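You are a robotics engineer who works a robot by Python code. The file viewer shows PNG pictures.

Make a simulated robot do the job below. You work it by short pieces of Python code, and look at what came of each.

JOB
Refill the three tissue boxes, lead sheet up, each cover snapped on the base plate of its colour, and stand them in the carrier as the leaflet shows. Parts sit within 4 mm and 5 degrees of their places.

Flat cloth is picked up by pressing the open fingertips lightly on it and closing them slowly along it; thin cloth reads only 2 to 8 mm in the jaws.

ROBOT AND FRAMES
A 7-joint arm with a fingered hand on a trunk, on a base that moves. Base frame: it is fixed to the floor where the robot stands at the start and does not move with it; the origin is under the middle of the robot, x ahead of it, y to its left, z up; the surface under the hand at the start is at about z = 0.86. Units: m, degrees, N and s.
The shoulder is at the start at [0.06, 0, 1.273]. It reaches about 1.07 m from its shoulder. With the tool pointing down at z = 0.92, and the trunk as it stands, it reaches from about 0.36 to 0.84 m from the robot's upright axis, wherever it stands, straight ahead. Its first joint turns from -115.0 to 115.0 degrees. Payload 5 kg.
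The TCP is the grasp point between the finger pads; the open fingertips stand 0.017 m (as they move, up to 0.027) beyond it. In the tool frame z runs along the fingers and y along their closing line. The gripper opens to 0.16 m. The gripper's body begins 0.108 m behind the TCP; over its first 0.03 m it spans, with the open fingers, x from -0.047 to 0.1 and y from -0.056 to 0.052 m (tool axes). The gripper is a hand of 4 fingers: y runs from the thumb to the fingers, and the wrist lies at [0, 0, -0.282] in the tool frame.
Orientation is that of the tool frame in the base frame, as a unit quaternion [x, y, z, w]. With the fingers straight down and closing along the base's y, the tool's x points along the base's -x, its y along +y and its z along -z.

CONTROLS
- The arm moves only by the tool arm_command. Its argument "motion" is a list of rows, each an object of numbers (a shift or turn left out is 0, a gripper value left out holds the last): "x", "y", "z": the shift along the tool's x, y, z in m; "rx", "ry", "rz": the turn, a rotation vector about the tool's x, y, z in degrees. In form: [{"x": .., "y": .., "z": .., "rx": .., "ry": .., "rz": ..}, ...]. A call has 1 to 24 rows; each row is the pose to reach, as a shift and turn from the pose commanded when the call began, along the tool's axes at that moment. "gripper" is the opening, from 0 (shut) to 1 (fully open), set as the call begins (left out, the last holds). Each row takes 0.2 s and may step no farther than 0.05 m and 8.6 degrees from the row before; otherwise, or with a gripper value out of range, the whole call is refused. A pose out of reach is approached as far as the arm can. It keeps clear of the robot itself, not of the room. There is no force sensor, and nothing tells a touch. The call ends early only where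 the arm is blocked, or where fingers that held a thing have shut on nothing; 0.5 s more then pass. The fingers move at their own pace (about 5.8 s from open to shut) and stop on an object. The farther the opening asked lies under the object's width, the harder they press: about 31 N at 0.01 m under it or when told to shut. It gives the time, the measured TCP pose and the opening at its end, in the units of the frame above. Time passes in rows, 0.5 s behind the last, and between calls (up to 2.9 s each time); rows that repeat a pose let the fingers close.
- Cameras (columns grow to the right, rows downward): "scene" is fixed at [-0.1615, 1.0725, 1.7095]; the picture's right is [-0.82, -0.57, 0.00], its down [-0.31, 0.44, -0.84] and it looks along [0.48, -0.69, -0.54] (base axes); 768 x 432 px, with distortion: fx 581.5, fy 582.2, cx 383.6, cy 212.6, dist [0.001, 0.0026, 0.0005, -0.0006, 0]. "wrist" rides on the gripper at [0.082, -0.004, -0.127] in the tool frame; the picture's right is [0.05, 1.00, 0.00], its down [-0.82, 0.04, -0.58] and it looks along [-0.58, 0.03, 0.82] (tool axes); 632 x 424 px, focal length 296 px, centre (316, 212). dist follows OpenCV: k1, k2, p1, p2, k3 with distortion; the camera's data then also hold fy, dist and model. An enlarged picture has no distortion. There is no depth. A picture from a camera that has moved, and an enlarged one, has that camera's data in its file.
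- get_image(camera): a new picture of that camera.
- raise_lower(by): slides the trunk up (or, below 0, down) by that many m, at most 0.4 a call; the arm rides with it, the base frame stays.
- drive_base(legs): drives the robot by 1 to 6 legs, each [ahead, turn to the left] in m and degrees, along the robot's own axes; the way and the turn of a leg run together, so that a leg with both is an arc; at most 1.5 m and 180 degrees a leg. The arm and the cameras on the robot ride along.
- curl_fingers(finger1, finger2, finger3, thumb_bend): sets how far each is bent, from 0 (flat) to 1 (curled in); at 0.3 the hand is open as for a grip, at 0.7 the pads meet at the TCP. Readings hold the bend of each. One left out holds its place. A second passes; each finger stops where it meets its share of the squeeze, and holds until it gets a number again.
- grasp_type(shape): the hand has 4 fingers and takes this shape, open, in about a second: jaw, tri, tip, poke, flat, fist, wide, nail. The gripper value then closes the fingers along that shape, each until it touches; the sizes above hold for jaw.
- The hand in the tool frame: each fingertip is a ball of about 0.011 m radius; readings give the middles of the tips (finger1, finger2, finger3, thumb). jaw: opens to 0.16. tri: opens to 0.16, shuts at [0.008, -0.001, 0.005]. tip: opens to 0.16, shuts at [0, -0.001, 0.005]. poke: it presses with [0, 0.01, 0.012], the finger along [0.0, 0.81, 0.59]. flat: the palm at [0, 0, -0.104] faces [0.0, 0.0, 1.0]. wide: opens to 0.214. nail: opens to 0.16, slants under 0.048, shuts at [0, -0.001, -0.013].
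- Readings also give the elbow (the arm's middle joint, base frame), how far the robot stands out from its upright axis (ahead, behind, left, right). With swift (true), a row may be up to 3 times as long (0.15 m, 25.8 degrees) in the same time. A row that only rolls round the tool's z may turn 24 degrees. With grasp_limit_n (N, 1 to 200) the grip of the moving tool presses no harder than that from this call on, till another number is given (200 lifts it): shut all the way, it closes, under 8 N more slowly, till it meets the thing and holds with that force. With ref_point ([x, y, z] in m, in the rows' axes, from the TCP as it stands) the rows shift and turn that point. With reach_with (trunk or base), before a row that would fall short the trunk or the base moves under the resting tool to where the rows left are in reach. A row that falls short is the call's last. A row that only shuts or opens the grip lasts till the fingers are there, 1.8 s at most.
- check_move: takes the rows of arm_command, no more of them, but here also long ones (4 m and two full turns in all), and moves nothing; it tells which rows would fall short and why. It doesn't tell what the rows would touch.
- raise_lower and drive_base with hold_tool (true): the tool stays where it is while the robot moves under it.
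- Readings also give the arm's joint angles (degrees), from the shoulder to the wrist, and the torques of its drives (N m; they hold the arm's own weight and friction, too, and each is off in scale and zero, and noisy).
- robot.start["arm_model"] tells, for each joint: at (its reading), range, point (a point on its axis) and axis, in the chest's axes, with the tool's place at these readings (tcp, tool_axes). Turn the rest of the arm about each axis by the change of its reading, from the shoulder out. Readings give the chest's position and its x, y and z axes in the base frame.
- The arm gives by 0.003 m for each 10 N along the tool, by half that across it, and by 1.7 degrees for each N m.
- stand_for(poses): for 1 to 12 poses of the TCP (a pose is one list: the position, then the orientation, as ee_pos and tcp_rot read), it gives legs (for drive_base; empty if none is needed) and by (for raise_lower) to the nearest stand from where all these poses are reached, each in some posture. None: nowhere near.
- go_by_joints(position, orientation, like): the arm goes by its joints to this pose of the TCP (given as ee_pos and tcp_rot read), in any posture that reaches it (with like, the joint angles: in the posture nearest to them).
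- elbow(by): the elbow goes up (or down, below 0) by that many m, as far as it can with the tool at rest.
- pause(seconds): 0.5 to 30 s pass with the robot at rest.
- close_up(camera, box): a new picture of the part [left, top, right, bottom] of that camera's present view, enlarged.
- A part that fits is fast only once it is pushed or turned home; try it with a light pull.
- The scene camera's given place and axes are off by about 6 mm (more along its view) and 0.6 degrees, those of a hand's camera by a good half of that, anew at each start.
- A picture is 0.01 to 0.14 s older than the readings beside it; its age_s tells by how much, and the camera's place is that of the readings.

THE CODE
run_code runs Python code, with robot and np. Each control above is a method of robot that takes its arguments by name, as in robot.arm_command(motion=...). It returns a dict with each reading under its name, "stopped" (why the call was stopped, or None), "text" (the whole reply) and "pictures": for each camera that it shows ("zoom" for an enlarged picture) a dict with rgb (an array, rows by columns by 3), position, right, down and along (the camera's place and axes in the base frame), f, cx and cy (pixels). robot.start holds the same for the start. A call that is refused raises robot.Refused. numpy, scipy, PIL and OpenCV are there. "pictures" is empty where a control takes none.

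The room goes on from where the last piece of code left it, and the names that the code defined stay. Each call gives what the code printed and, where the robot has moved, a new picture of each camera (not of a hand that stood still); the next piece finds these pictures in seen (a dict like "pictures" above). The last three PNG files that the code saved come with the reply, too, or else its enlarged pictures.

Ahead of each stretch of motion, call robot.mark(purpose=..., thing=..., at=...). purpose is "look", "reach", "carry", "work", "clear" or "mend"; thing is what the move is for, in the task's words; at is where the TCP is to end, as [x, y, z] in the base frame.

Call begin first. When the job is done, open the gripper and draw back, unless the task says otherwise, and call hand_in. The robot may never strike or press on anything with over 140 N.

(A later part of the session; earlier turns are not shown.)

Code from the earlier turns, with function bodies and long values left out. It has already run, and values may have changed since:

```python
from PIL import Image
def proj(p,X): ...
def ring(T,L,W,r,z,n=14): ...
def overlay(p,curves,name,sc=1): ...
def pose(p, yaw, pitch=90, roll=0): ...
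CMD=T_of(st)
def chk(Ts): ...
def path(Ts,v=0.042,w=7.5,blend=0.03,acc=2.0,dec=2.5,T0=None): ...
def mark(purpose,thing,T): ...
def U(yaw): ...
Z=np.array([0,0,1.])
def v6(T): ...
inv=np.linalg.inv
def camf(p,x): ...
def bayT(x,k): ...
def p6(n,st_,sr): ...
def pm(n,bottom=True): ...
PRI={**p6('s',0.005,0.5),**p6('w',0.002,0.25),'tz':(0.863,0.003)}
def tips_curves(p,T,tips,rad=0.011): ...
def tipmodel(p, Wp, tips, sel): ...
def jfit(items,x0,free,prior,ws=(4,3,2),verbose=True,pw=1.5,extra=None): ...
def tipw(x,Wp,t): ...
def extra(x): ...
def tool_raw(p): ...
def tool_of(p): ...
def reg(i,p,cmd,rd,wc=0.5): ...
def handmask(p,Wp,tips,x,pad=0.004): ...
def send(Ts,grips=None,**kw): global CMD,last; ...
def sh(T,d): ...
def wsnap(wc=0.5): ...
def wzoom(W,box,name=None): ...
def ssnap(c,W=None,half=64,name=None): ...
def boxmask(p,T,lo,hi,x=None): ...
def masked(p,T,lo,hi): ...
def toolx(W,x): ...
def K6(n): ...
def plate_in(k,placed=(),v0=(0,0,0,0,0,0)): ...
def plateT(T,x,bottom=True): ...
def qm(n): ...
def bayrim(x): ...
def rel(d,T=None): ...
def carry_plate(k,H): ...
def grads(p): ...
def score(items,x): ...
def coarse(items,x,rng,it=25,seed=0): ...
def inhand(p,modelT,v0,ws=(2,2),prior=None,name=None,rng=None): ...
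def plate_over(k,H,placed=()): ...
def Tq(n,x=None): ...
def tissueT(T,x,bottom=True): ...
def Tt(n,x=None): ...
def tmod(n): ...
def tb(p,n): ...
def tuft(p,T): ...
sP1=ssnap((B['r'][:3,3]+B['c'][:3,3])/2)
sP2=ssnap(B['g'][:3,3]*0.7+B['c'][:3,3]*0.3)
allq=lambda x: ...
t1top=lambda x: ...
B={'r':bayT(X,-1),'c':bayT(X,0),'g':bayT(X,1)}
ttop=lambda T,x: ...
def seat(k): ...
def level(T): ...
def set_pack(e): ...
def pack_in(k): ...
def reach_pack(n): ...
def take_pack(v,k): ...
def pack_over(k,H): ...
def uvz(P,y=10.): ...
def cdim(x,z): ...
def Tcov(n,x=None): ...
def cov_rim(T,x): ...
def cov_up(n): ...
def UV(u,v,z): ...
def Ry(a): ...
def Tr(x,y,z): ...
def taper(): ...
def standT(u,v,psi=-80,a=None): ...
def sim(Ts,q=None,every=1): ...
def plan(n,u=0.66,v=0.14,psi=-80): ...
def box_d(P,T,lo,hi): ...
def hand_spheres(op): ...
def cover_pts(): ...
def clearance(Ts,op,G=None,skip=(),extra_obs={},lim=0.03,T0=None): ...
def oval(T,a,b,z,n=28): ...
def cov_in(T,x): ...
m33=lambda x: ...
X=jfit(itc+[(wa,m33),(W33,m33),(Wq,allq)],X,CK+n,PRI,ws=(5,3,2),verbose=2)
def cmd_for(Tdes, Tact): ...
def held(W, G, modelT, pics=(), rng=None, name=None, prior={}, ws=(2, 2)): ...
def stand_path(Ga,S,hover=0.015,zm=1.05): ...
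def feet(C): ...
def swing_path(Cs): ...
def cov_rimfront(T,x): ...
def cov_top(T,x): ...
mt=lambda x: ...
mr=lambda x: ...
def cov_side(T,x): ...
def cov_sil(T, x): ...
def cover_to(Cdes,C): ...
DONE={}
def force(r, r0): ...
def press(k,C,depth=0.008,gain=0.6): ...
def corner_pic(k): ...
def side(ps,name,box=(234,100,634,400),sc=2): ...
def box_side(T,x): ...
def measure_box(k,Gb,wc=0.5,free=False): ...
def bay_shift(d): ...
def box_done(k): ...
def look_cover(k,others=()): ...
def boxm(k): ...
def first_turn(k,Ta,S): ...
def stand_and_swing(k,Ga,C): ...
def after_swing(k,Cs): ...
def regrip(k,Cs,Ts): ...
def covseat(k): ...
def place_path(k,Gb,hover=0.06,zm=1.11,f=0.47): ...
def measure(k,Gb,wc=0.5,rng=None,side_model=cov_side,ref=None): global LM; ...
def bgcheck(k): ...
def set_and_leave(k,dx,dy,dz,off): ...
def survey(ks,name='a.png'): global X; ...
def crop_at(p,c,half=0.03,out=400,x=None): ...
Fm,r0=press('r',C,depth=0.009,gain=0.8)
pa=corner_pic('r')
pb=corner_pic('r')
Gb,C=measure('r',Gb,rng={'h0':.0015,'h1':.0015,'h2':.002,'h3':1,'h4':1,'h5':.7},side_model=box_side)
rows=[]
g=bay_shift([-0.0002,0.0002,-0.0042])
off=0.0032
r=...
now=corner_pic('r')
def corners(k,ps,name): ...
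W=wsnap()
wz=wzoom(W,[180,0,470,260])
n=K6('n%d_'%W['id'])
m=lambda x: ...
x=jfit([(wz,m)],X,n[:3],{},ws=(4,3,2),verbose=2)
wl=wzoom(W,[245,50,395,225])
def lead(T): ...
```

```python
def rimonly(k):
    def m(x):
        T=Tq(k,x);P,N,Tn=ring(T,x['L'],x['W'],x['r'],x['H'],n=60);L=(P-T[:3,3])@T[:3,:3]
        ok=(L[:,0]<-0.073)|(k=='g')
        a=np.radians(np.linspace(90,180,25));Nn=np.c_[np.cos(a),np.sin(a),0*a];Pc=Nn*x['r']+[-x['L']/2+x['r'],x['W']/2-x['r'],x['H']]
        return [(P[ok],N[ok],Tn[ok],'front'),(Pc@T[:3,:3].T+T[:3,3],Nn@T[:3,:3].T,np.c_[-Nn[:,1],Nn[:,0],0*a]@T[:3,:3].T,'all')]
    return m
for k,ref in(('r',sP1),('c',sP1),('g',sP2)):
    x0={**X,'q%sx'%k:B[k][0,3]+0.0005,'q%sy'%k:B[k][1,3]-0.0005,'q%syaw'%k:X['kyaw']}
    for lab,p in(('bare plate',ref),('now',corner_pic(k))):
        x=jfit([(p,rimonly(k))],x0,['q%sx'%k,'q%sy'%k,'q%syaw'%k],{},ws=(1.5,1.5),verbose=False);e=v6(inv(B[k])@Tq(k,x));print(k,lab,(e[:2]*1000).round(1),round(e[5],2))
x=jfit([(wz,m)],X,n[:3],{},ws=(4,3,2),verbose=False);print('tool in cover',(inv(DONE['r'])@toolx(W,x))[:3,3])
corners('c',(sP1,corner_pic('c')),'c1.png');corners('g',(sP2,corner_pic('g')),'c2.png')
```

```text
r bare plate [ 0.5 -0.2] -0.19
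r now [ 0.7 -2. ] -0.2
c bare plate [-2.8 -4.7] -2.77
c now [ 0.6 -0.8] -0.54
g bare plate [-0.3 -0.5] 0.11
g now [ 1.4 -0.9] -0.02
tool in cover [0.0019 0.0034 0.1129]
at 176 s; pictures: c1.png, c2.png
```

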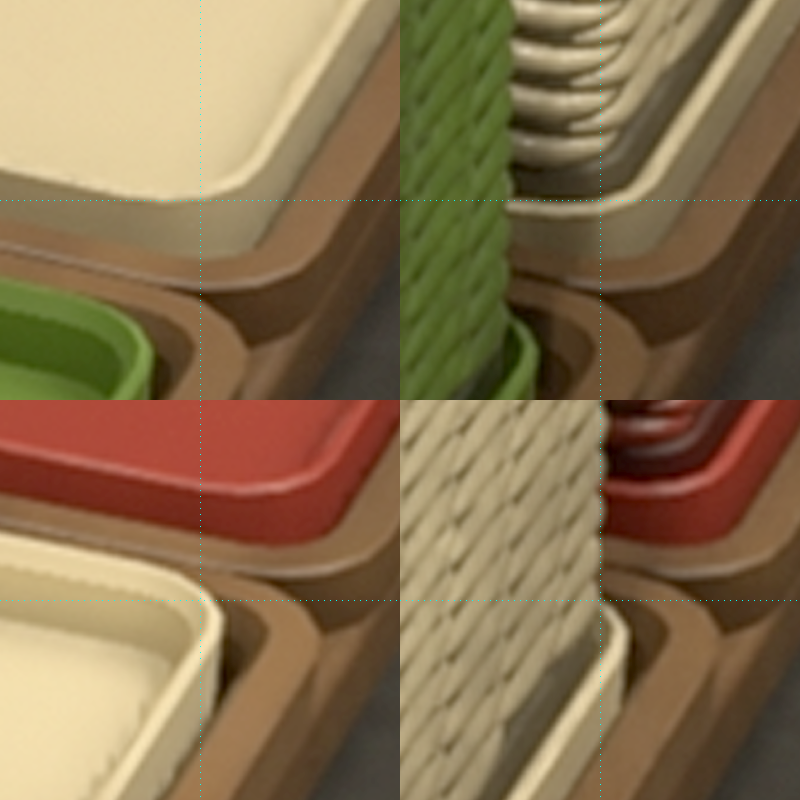

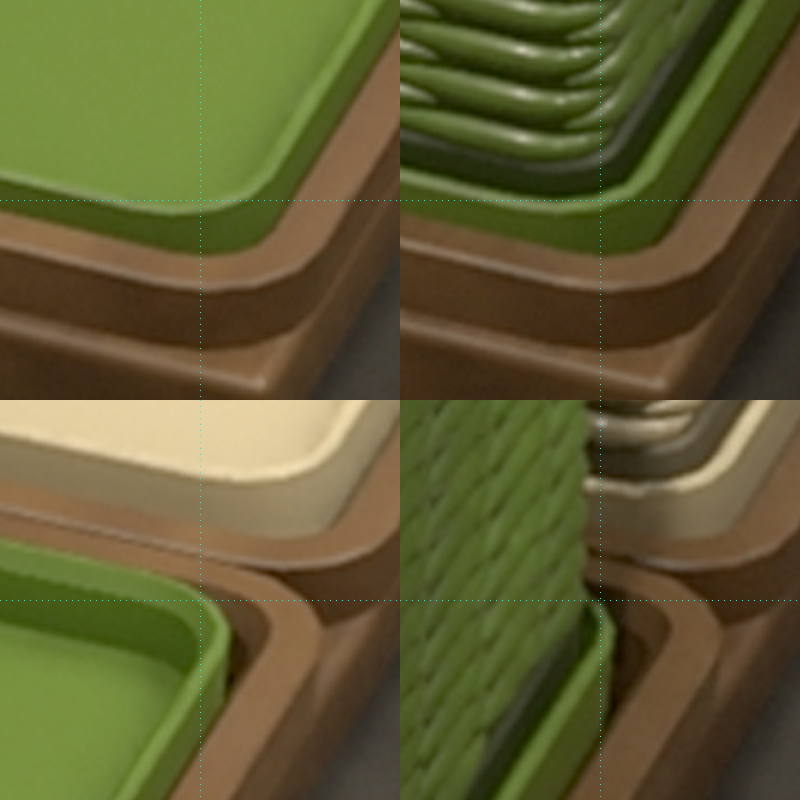

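```python
E=pose([0.47,-0.44,1.09],10,86)
mark('clear','tissue boxes',E)
Ts=path([sh(CMD,0.04*Z-0.01*U(10)),E],v=0.035);clearance(Ts,0.16);rr=chk(Ts)
r=send(Ts,gripper=1.0)
W=wsnap();q=camf(W,X)
print(proj(q,np.array([(B[k]@[a,b,0.007,1])[:3] for k in 'rc' for a in(-.09,.09) for b in(-.07,.07)])))
sF=ssnap(B['c'][:3,3]+0.03*Z,None,90,'final.png')
```

```text
7 rows
   ('hand', 'boxc') [(0.5, 21), (1, 27)]
every row is in reach
fingertips at the last pose, as now bent (base frame): [[0.428, -0.375, 1.082], [0.457, -0.37, 1.084], [0.487, -0.364, 1.086], [0.482, -0.513, 1.086]]
t 177.8 stopped None pos [0.4703, -0.4403, 1.091] err mm [ 0.3 -0.3  1. ] rot err [-0.21 -0.28 -0.22] w 0.1589
  tips [[0.0299, 0.0908, 0.0062], [0.0002, 0.0893, 0.006], [-0.0298, 0.0904, 0.0057], [-0.0003, -0.0929, 0.0045]] bend [0.3, 0.3, 0.3, 0.31]
  q [89.8, 52.1, 63.2, 92.0, -68.5, 75.6, -137.7] tau [1.77, -24.99, 7.69, -11.15, -0.16, 0.18, -0.23] chest [0.0004, 0.001, 1.272] elbow [0.0977, -0.3137, 1.4919]
[[316.6635  83.1778]
 [447.7593  88.6388]
 [311.7288 213.7444]
 [407.943  216.8901]
 [453.5778  88.8812]
 [582.2352  94.2406]
 [412.2241 217.0301]
 [507.122  220.1327]]
at 178 s; pictures: scene, wrist, final.png
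```

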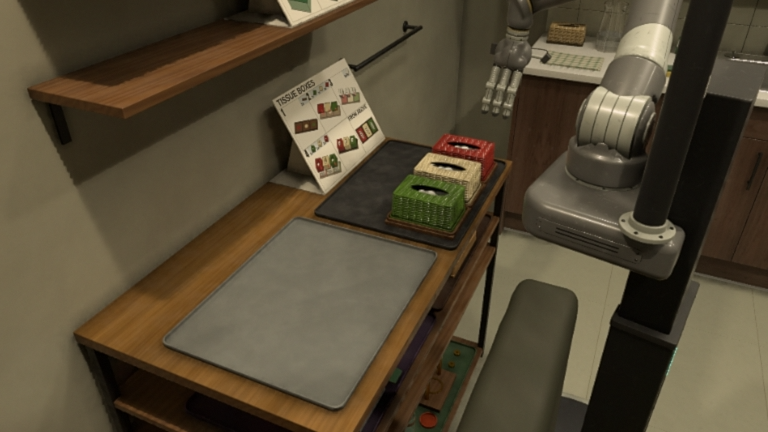

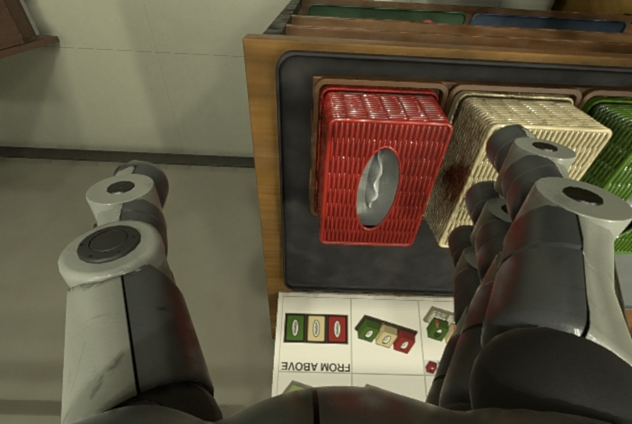

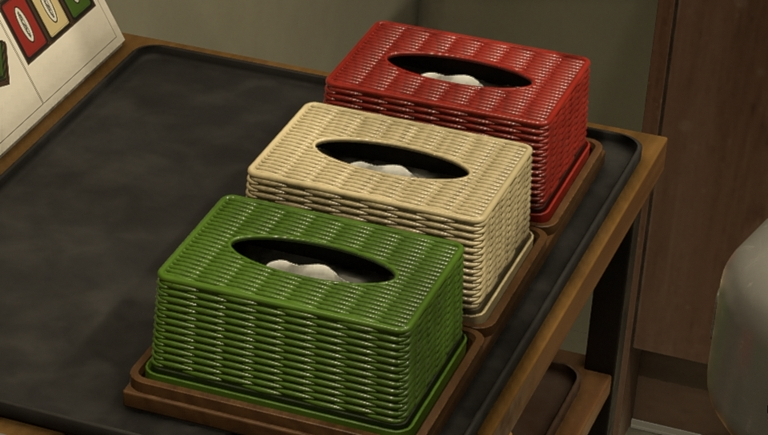

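```python
z1=wzoom(W,[300,62,406,133]);z2=wzoom(W,[400,66,506,137]);z3=wzoom(W,[526,70,632,141]);z4=wzoom(W,[280,150,386,221])
n=K6('n%d_'%W['id'])
def mk(p):
    p=dict(p)
    for k in 'rcg':boxmask(p,B[k],[-.087,-.066,0.008],[.087,.066,.078])
    return p
br=lambda x:[(*ring(bayT(x,k),x['bL']+2*x['bt'],x['bW']+2*x['bt'],x['br']+x['bt'],x['bH'],n=30),'all') for k in(-1,0,1)]+[(*ring(bayT(x,k),x['bL'],x['bW'],x['br'],x['bH'],n=30),'all') for k in(-1,0,1)]
its=[(mk(p),br) for p in(z1,z2,z3,z4)]
x=coarse(its,X,dict(zip(n[:3],[.002]*3)),it=15);x=jfit(its,x,n,PRI,ws=(2,2),verbose=2)
nom=[(*ring(B[k],X['L'],X['W'],X['r'],X['H'],n=20),'front') for k in 'rcg']+[(*ring(B[k],X['bL'],X['bW'],X['br'],X['bH'],n=20),'all') for k in 'rcg']+[(*ring(B['r'],X['L'],X['W'],X['r'],X['H'],n=20),'all')]
overlay(camf(z1,x),nom,'a.png',2);overlay(camf(z2,x),nom,'b.png',2);overlay(camf(z3,x),nom,'c.png',2)
zt=wzoom(W,[295,105,465,255])
y=jfit([(zt,lambda x:cov_top(Tq('r',x)@Tr(0,0,x['sz']),x))],x,['qrx','qry','qryaw','sz'],{},ws=(5,3,2));print('red cover vs bay',v6(inv(B['r'])@Tq('r',y)))
```

```text
[(39, 0.25), (49, 0.25), (52, 0.23), (30, 0.28)]
{'n70_0': 0.0008, 'n70_1': -0.0004, 'n70_2': -0.0002, 'n70_3': 0.0102, 'n70_4': 0.017, 'n70_5': -0.0186}
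[(59, 0.37)]
{'qrx': 0.5467, 'qry': -0.3589, 'qryaw': 10.6658, 'sz': 0.005}
red cover vs bay [-0.0012 -0.0022  0.      0.      0.     -0.3112]
at 178 s; pictures: a.png, b.png, c.png
```

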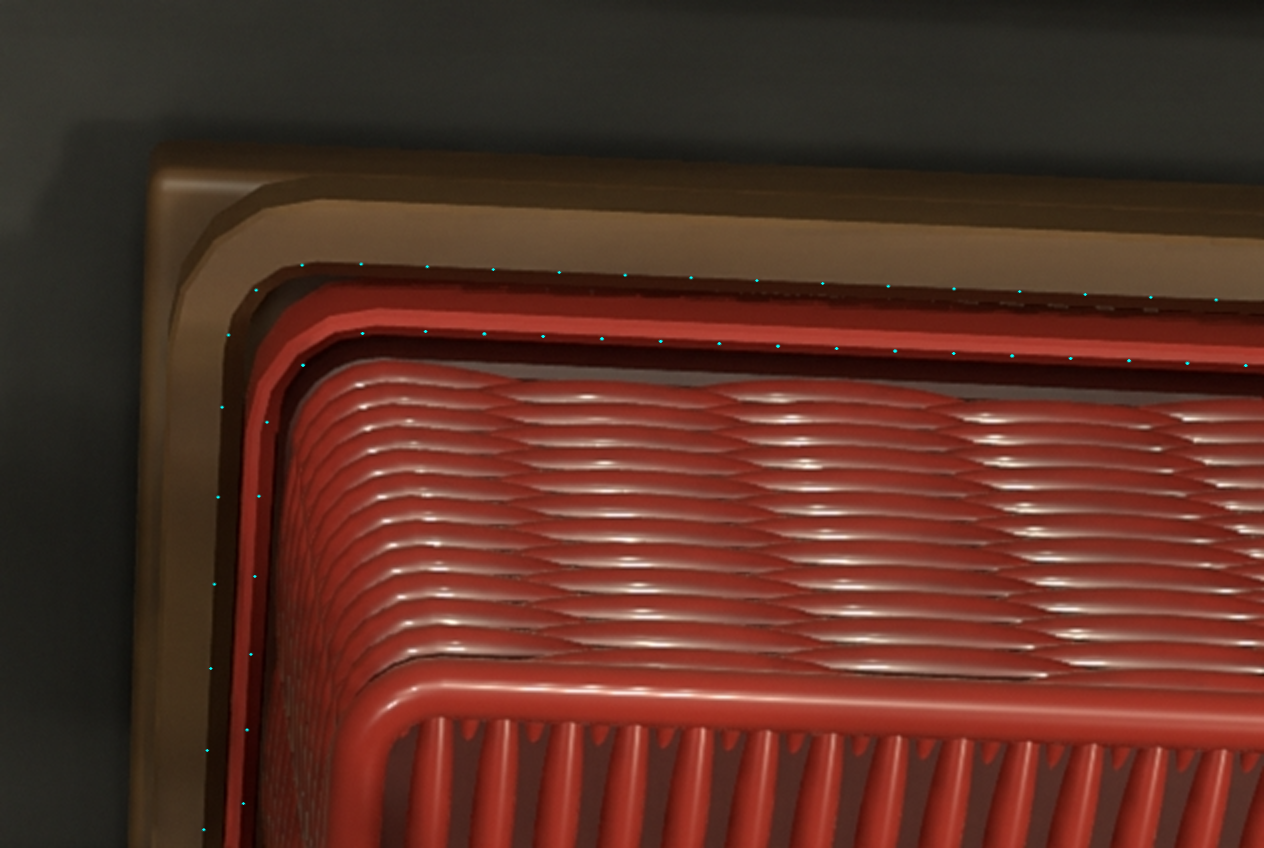

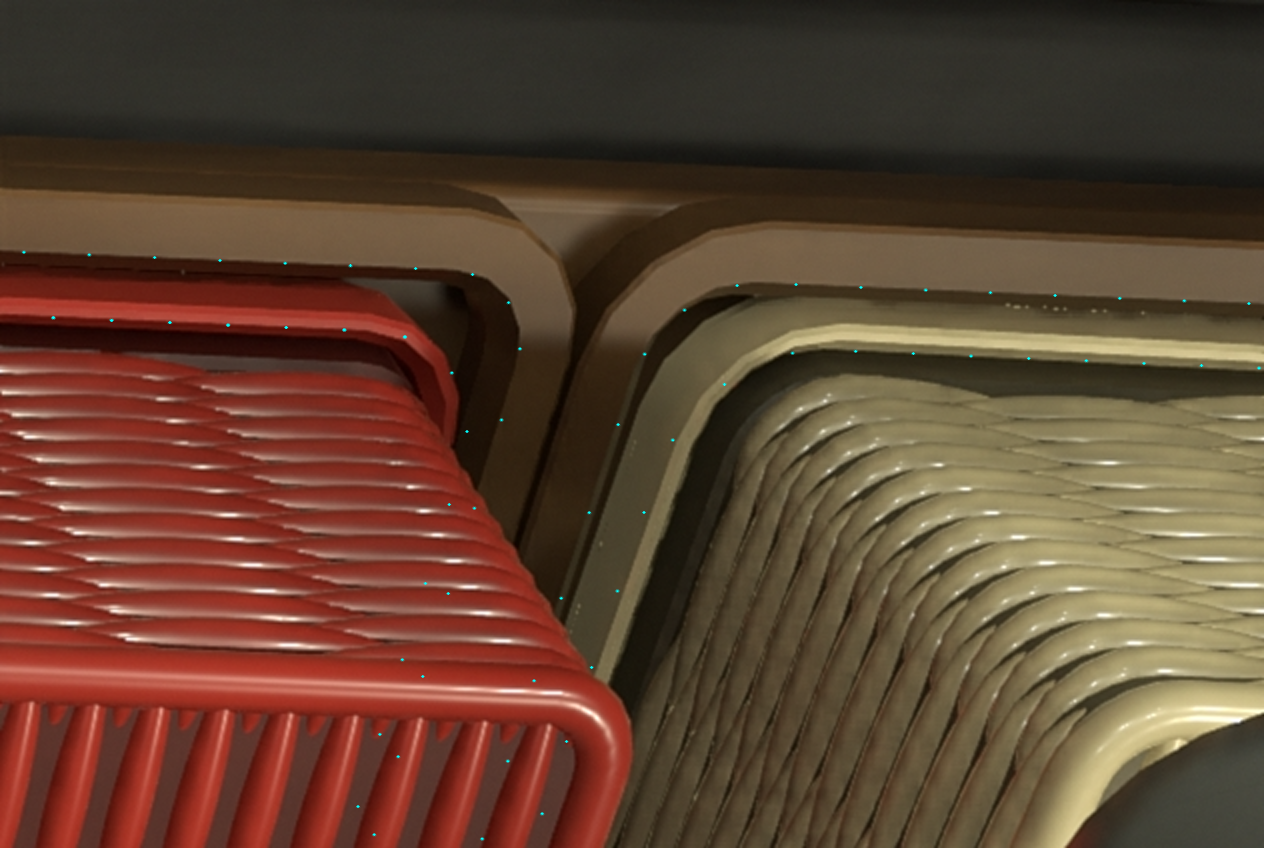

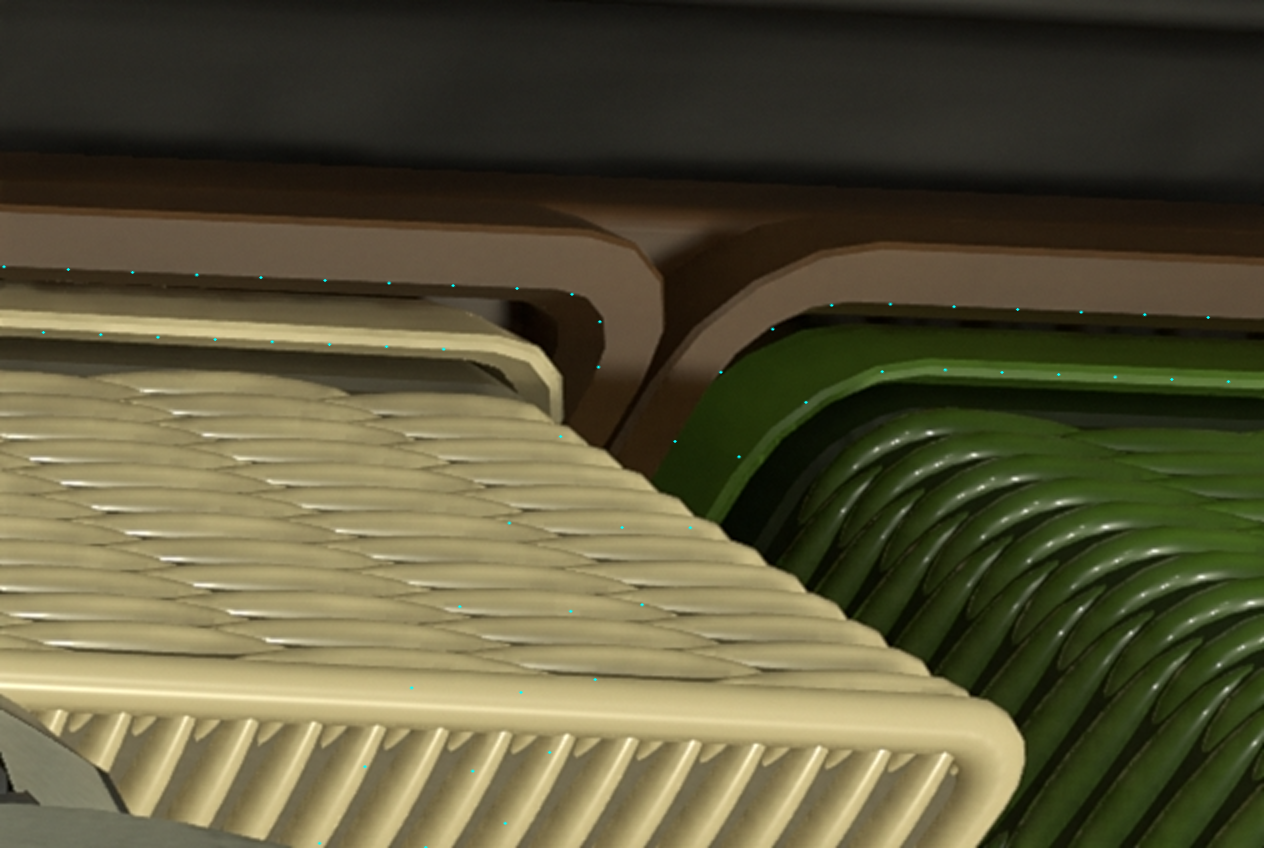

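```python
from PIL import Image
r = robot.get_image(camera="scene")
Image.fromarray(r["pictures"]["scene"]["rgb"]).save("final_scene.png")
r2 = robot.get_image(camera="wrist")
Image.fromarray(r2["pictures"]["wrist"]["rgb"]).save("final_wrist.png")
print(r2["text"][:900])
```

```text
taken
at 178 s; pictures: final_scene.png, final_wrist.png
```

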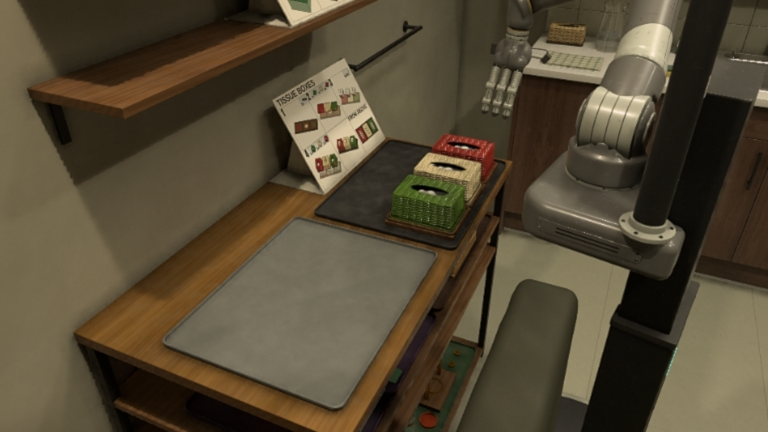

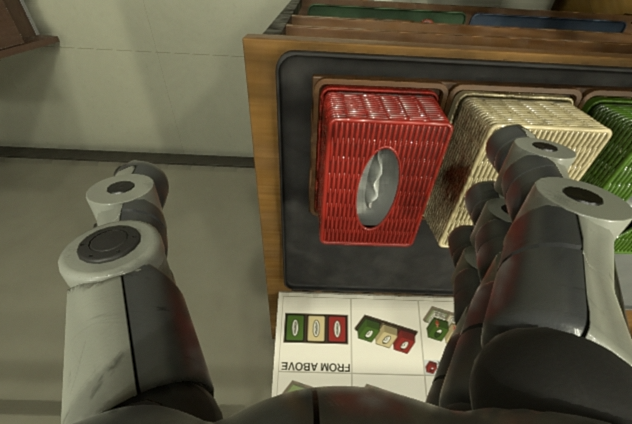

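Request:
hand_in()

```text
Handed in.
```

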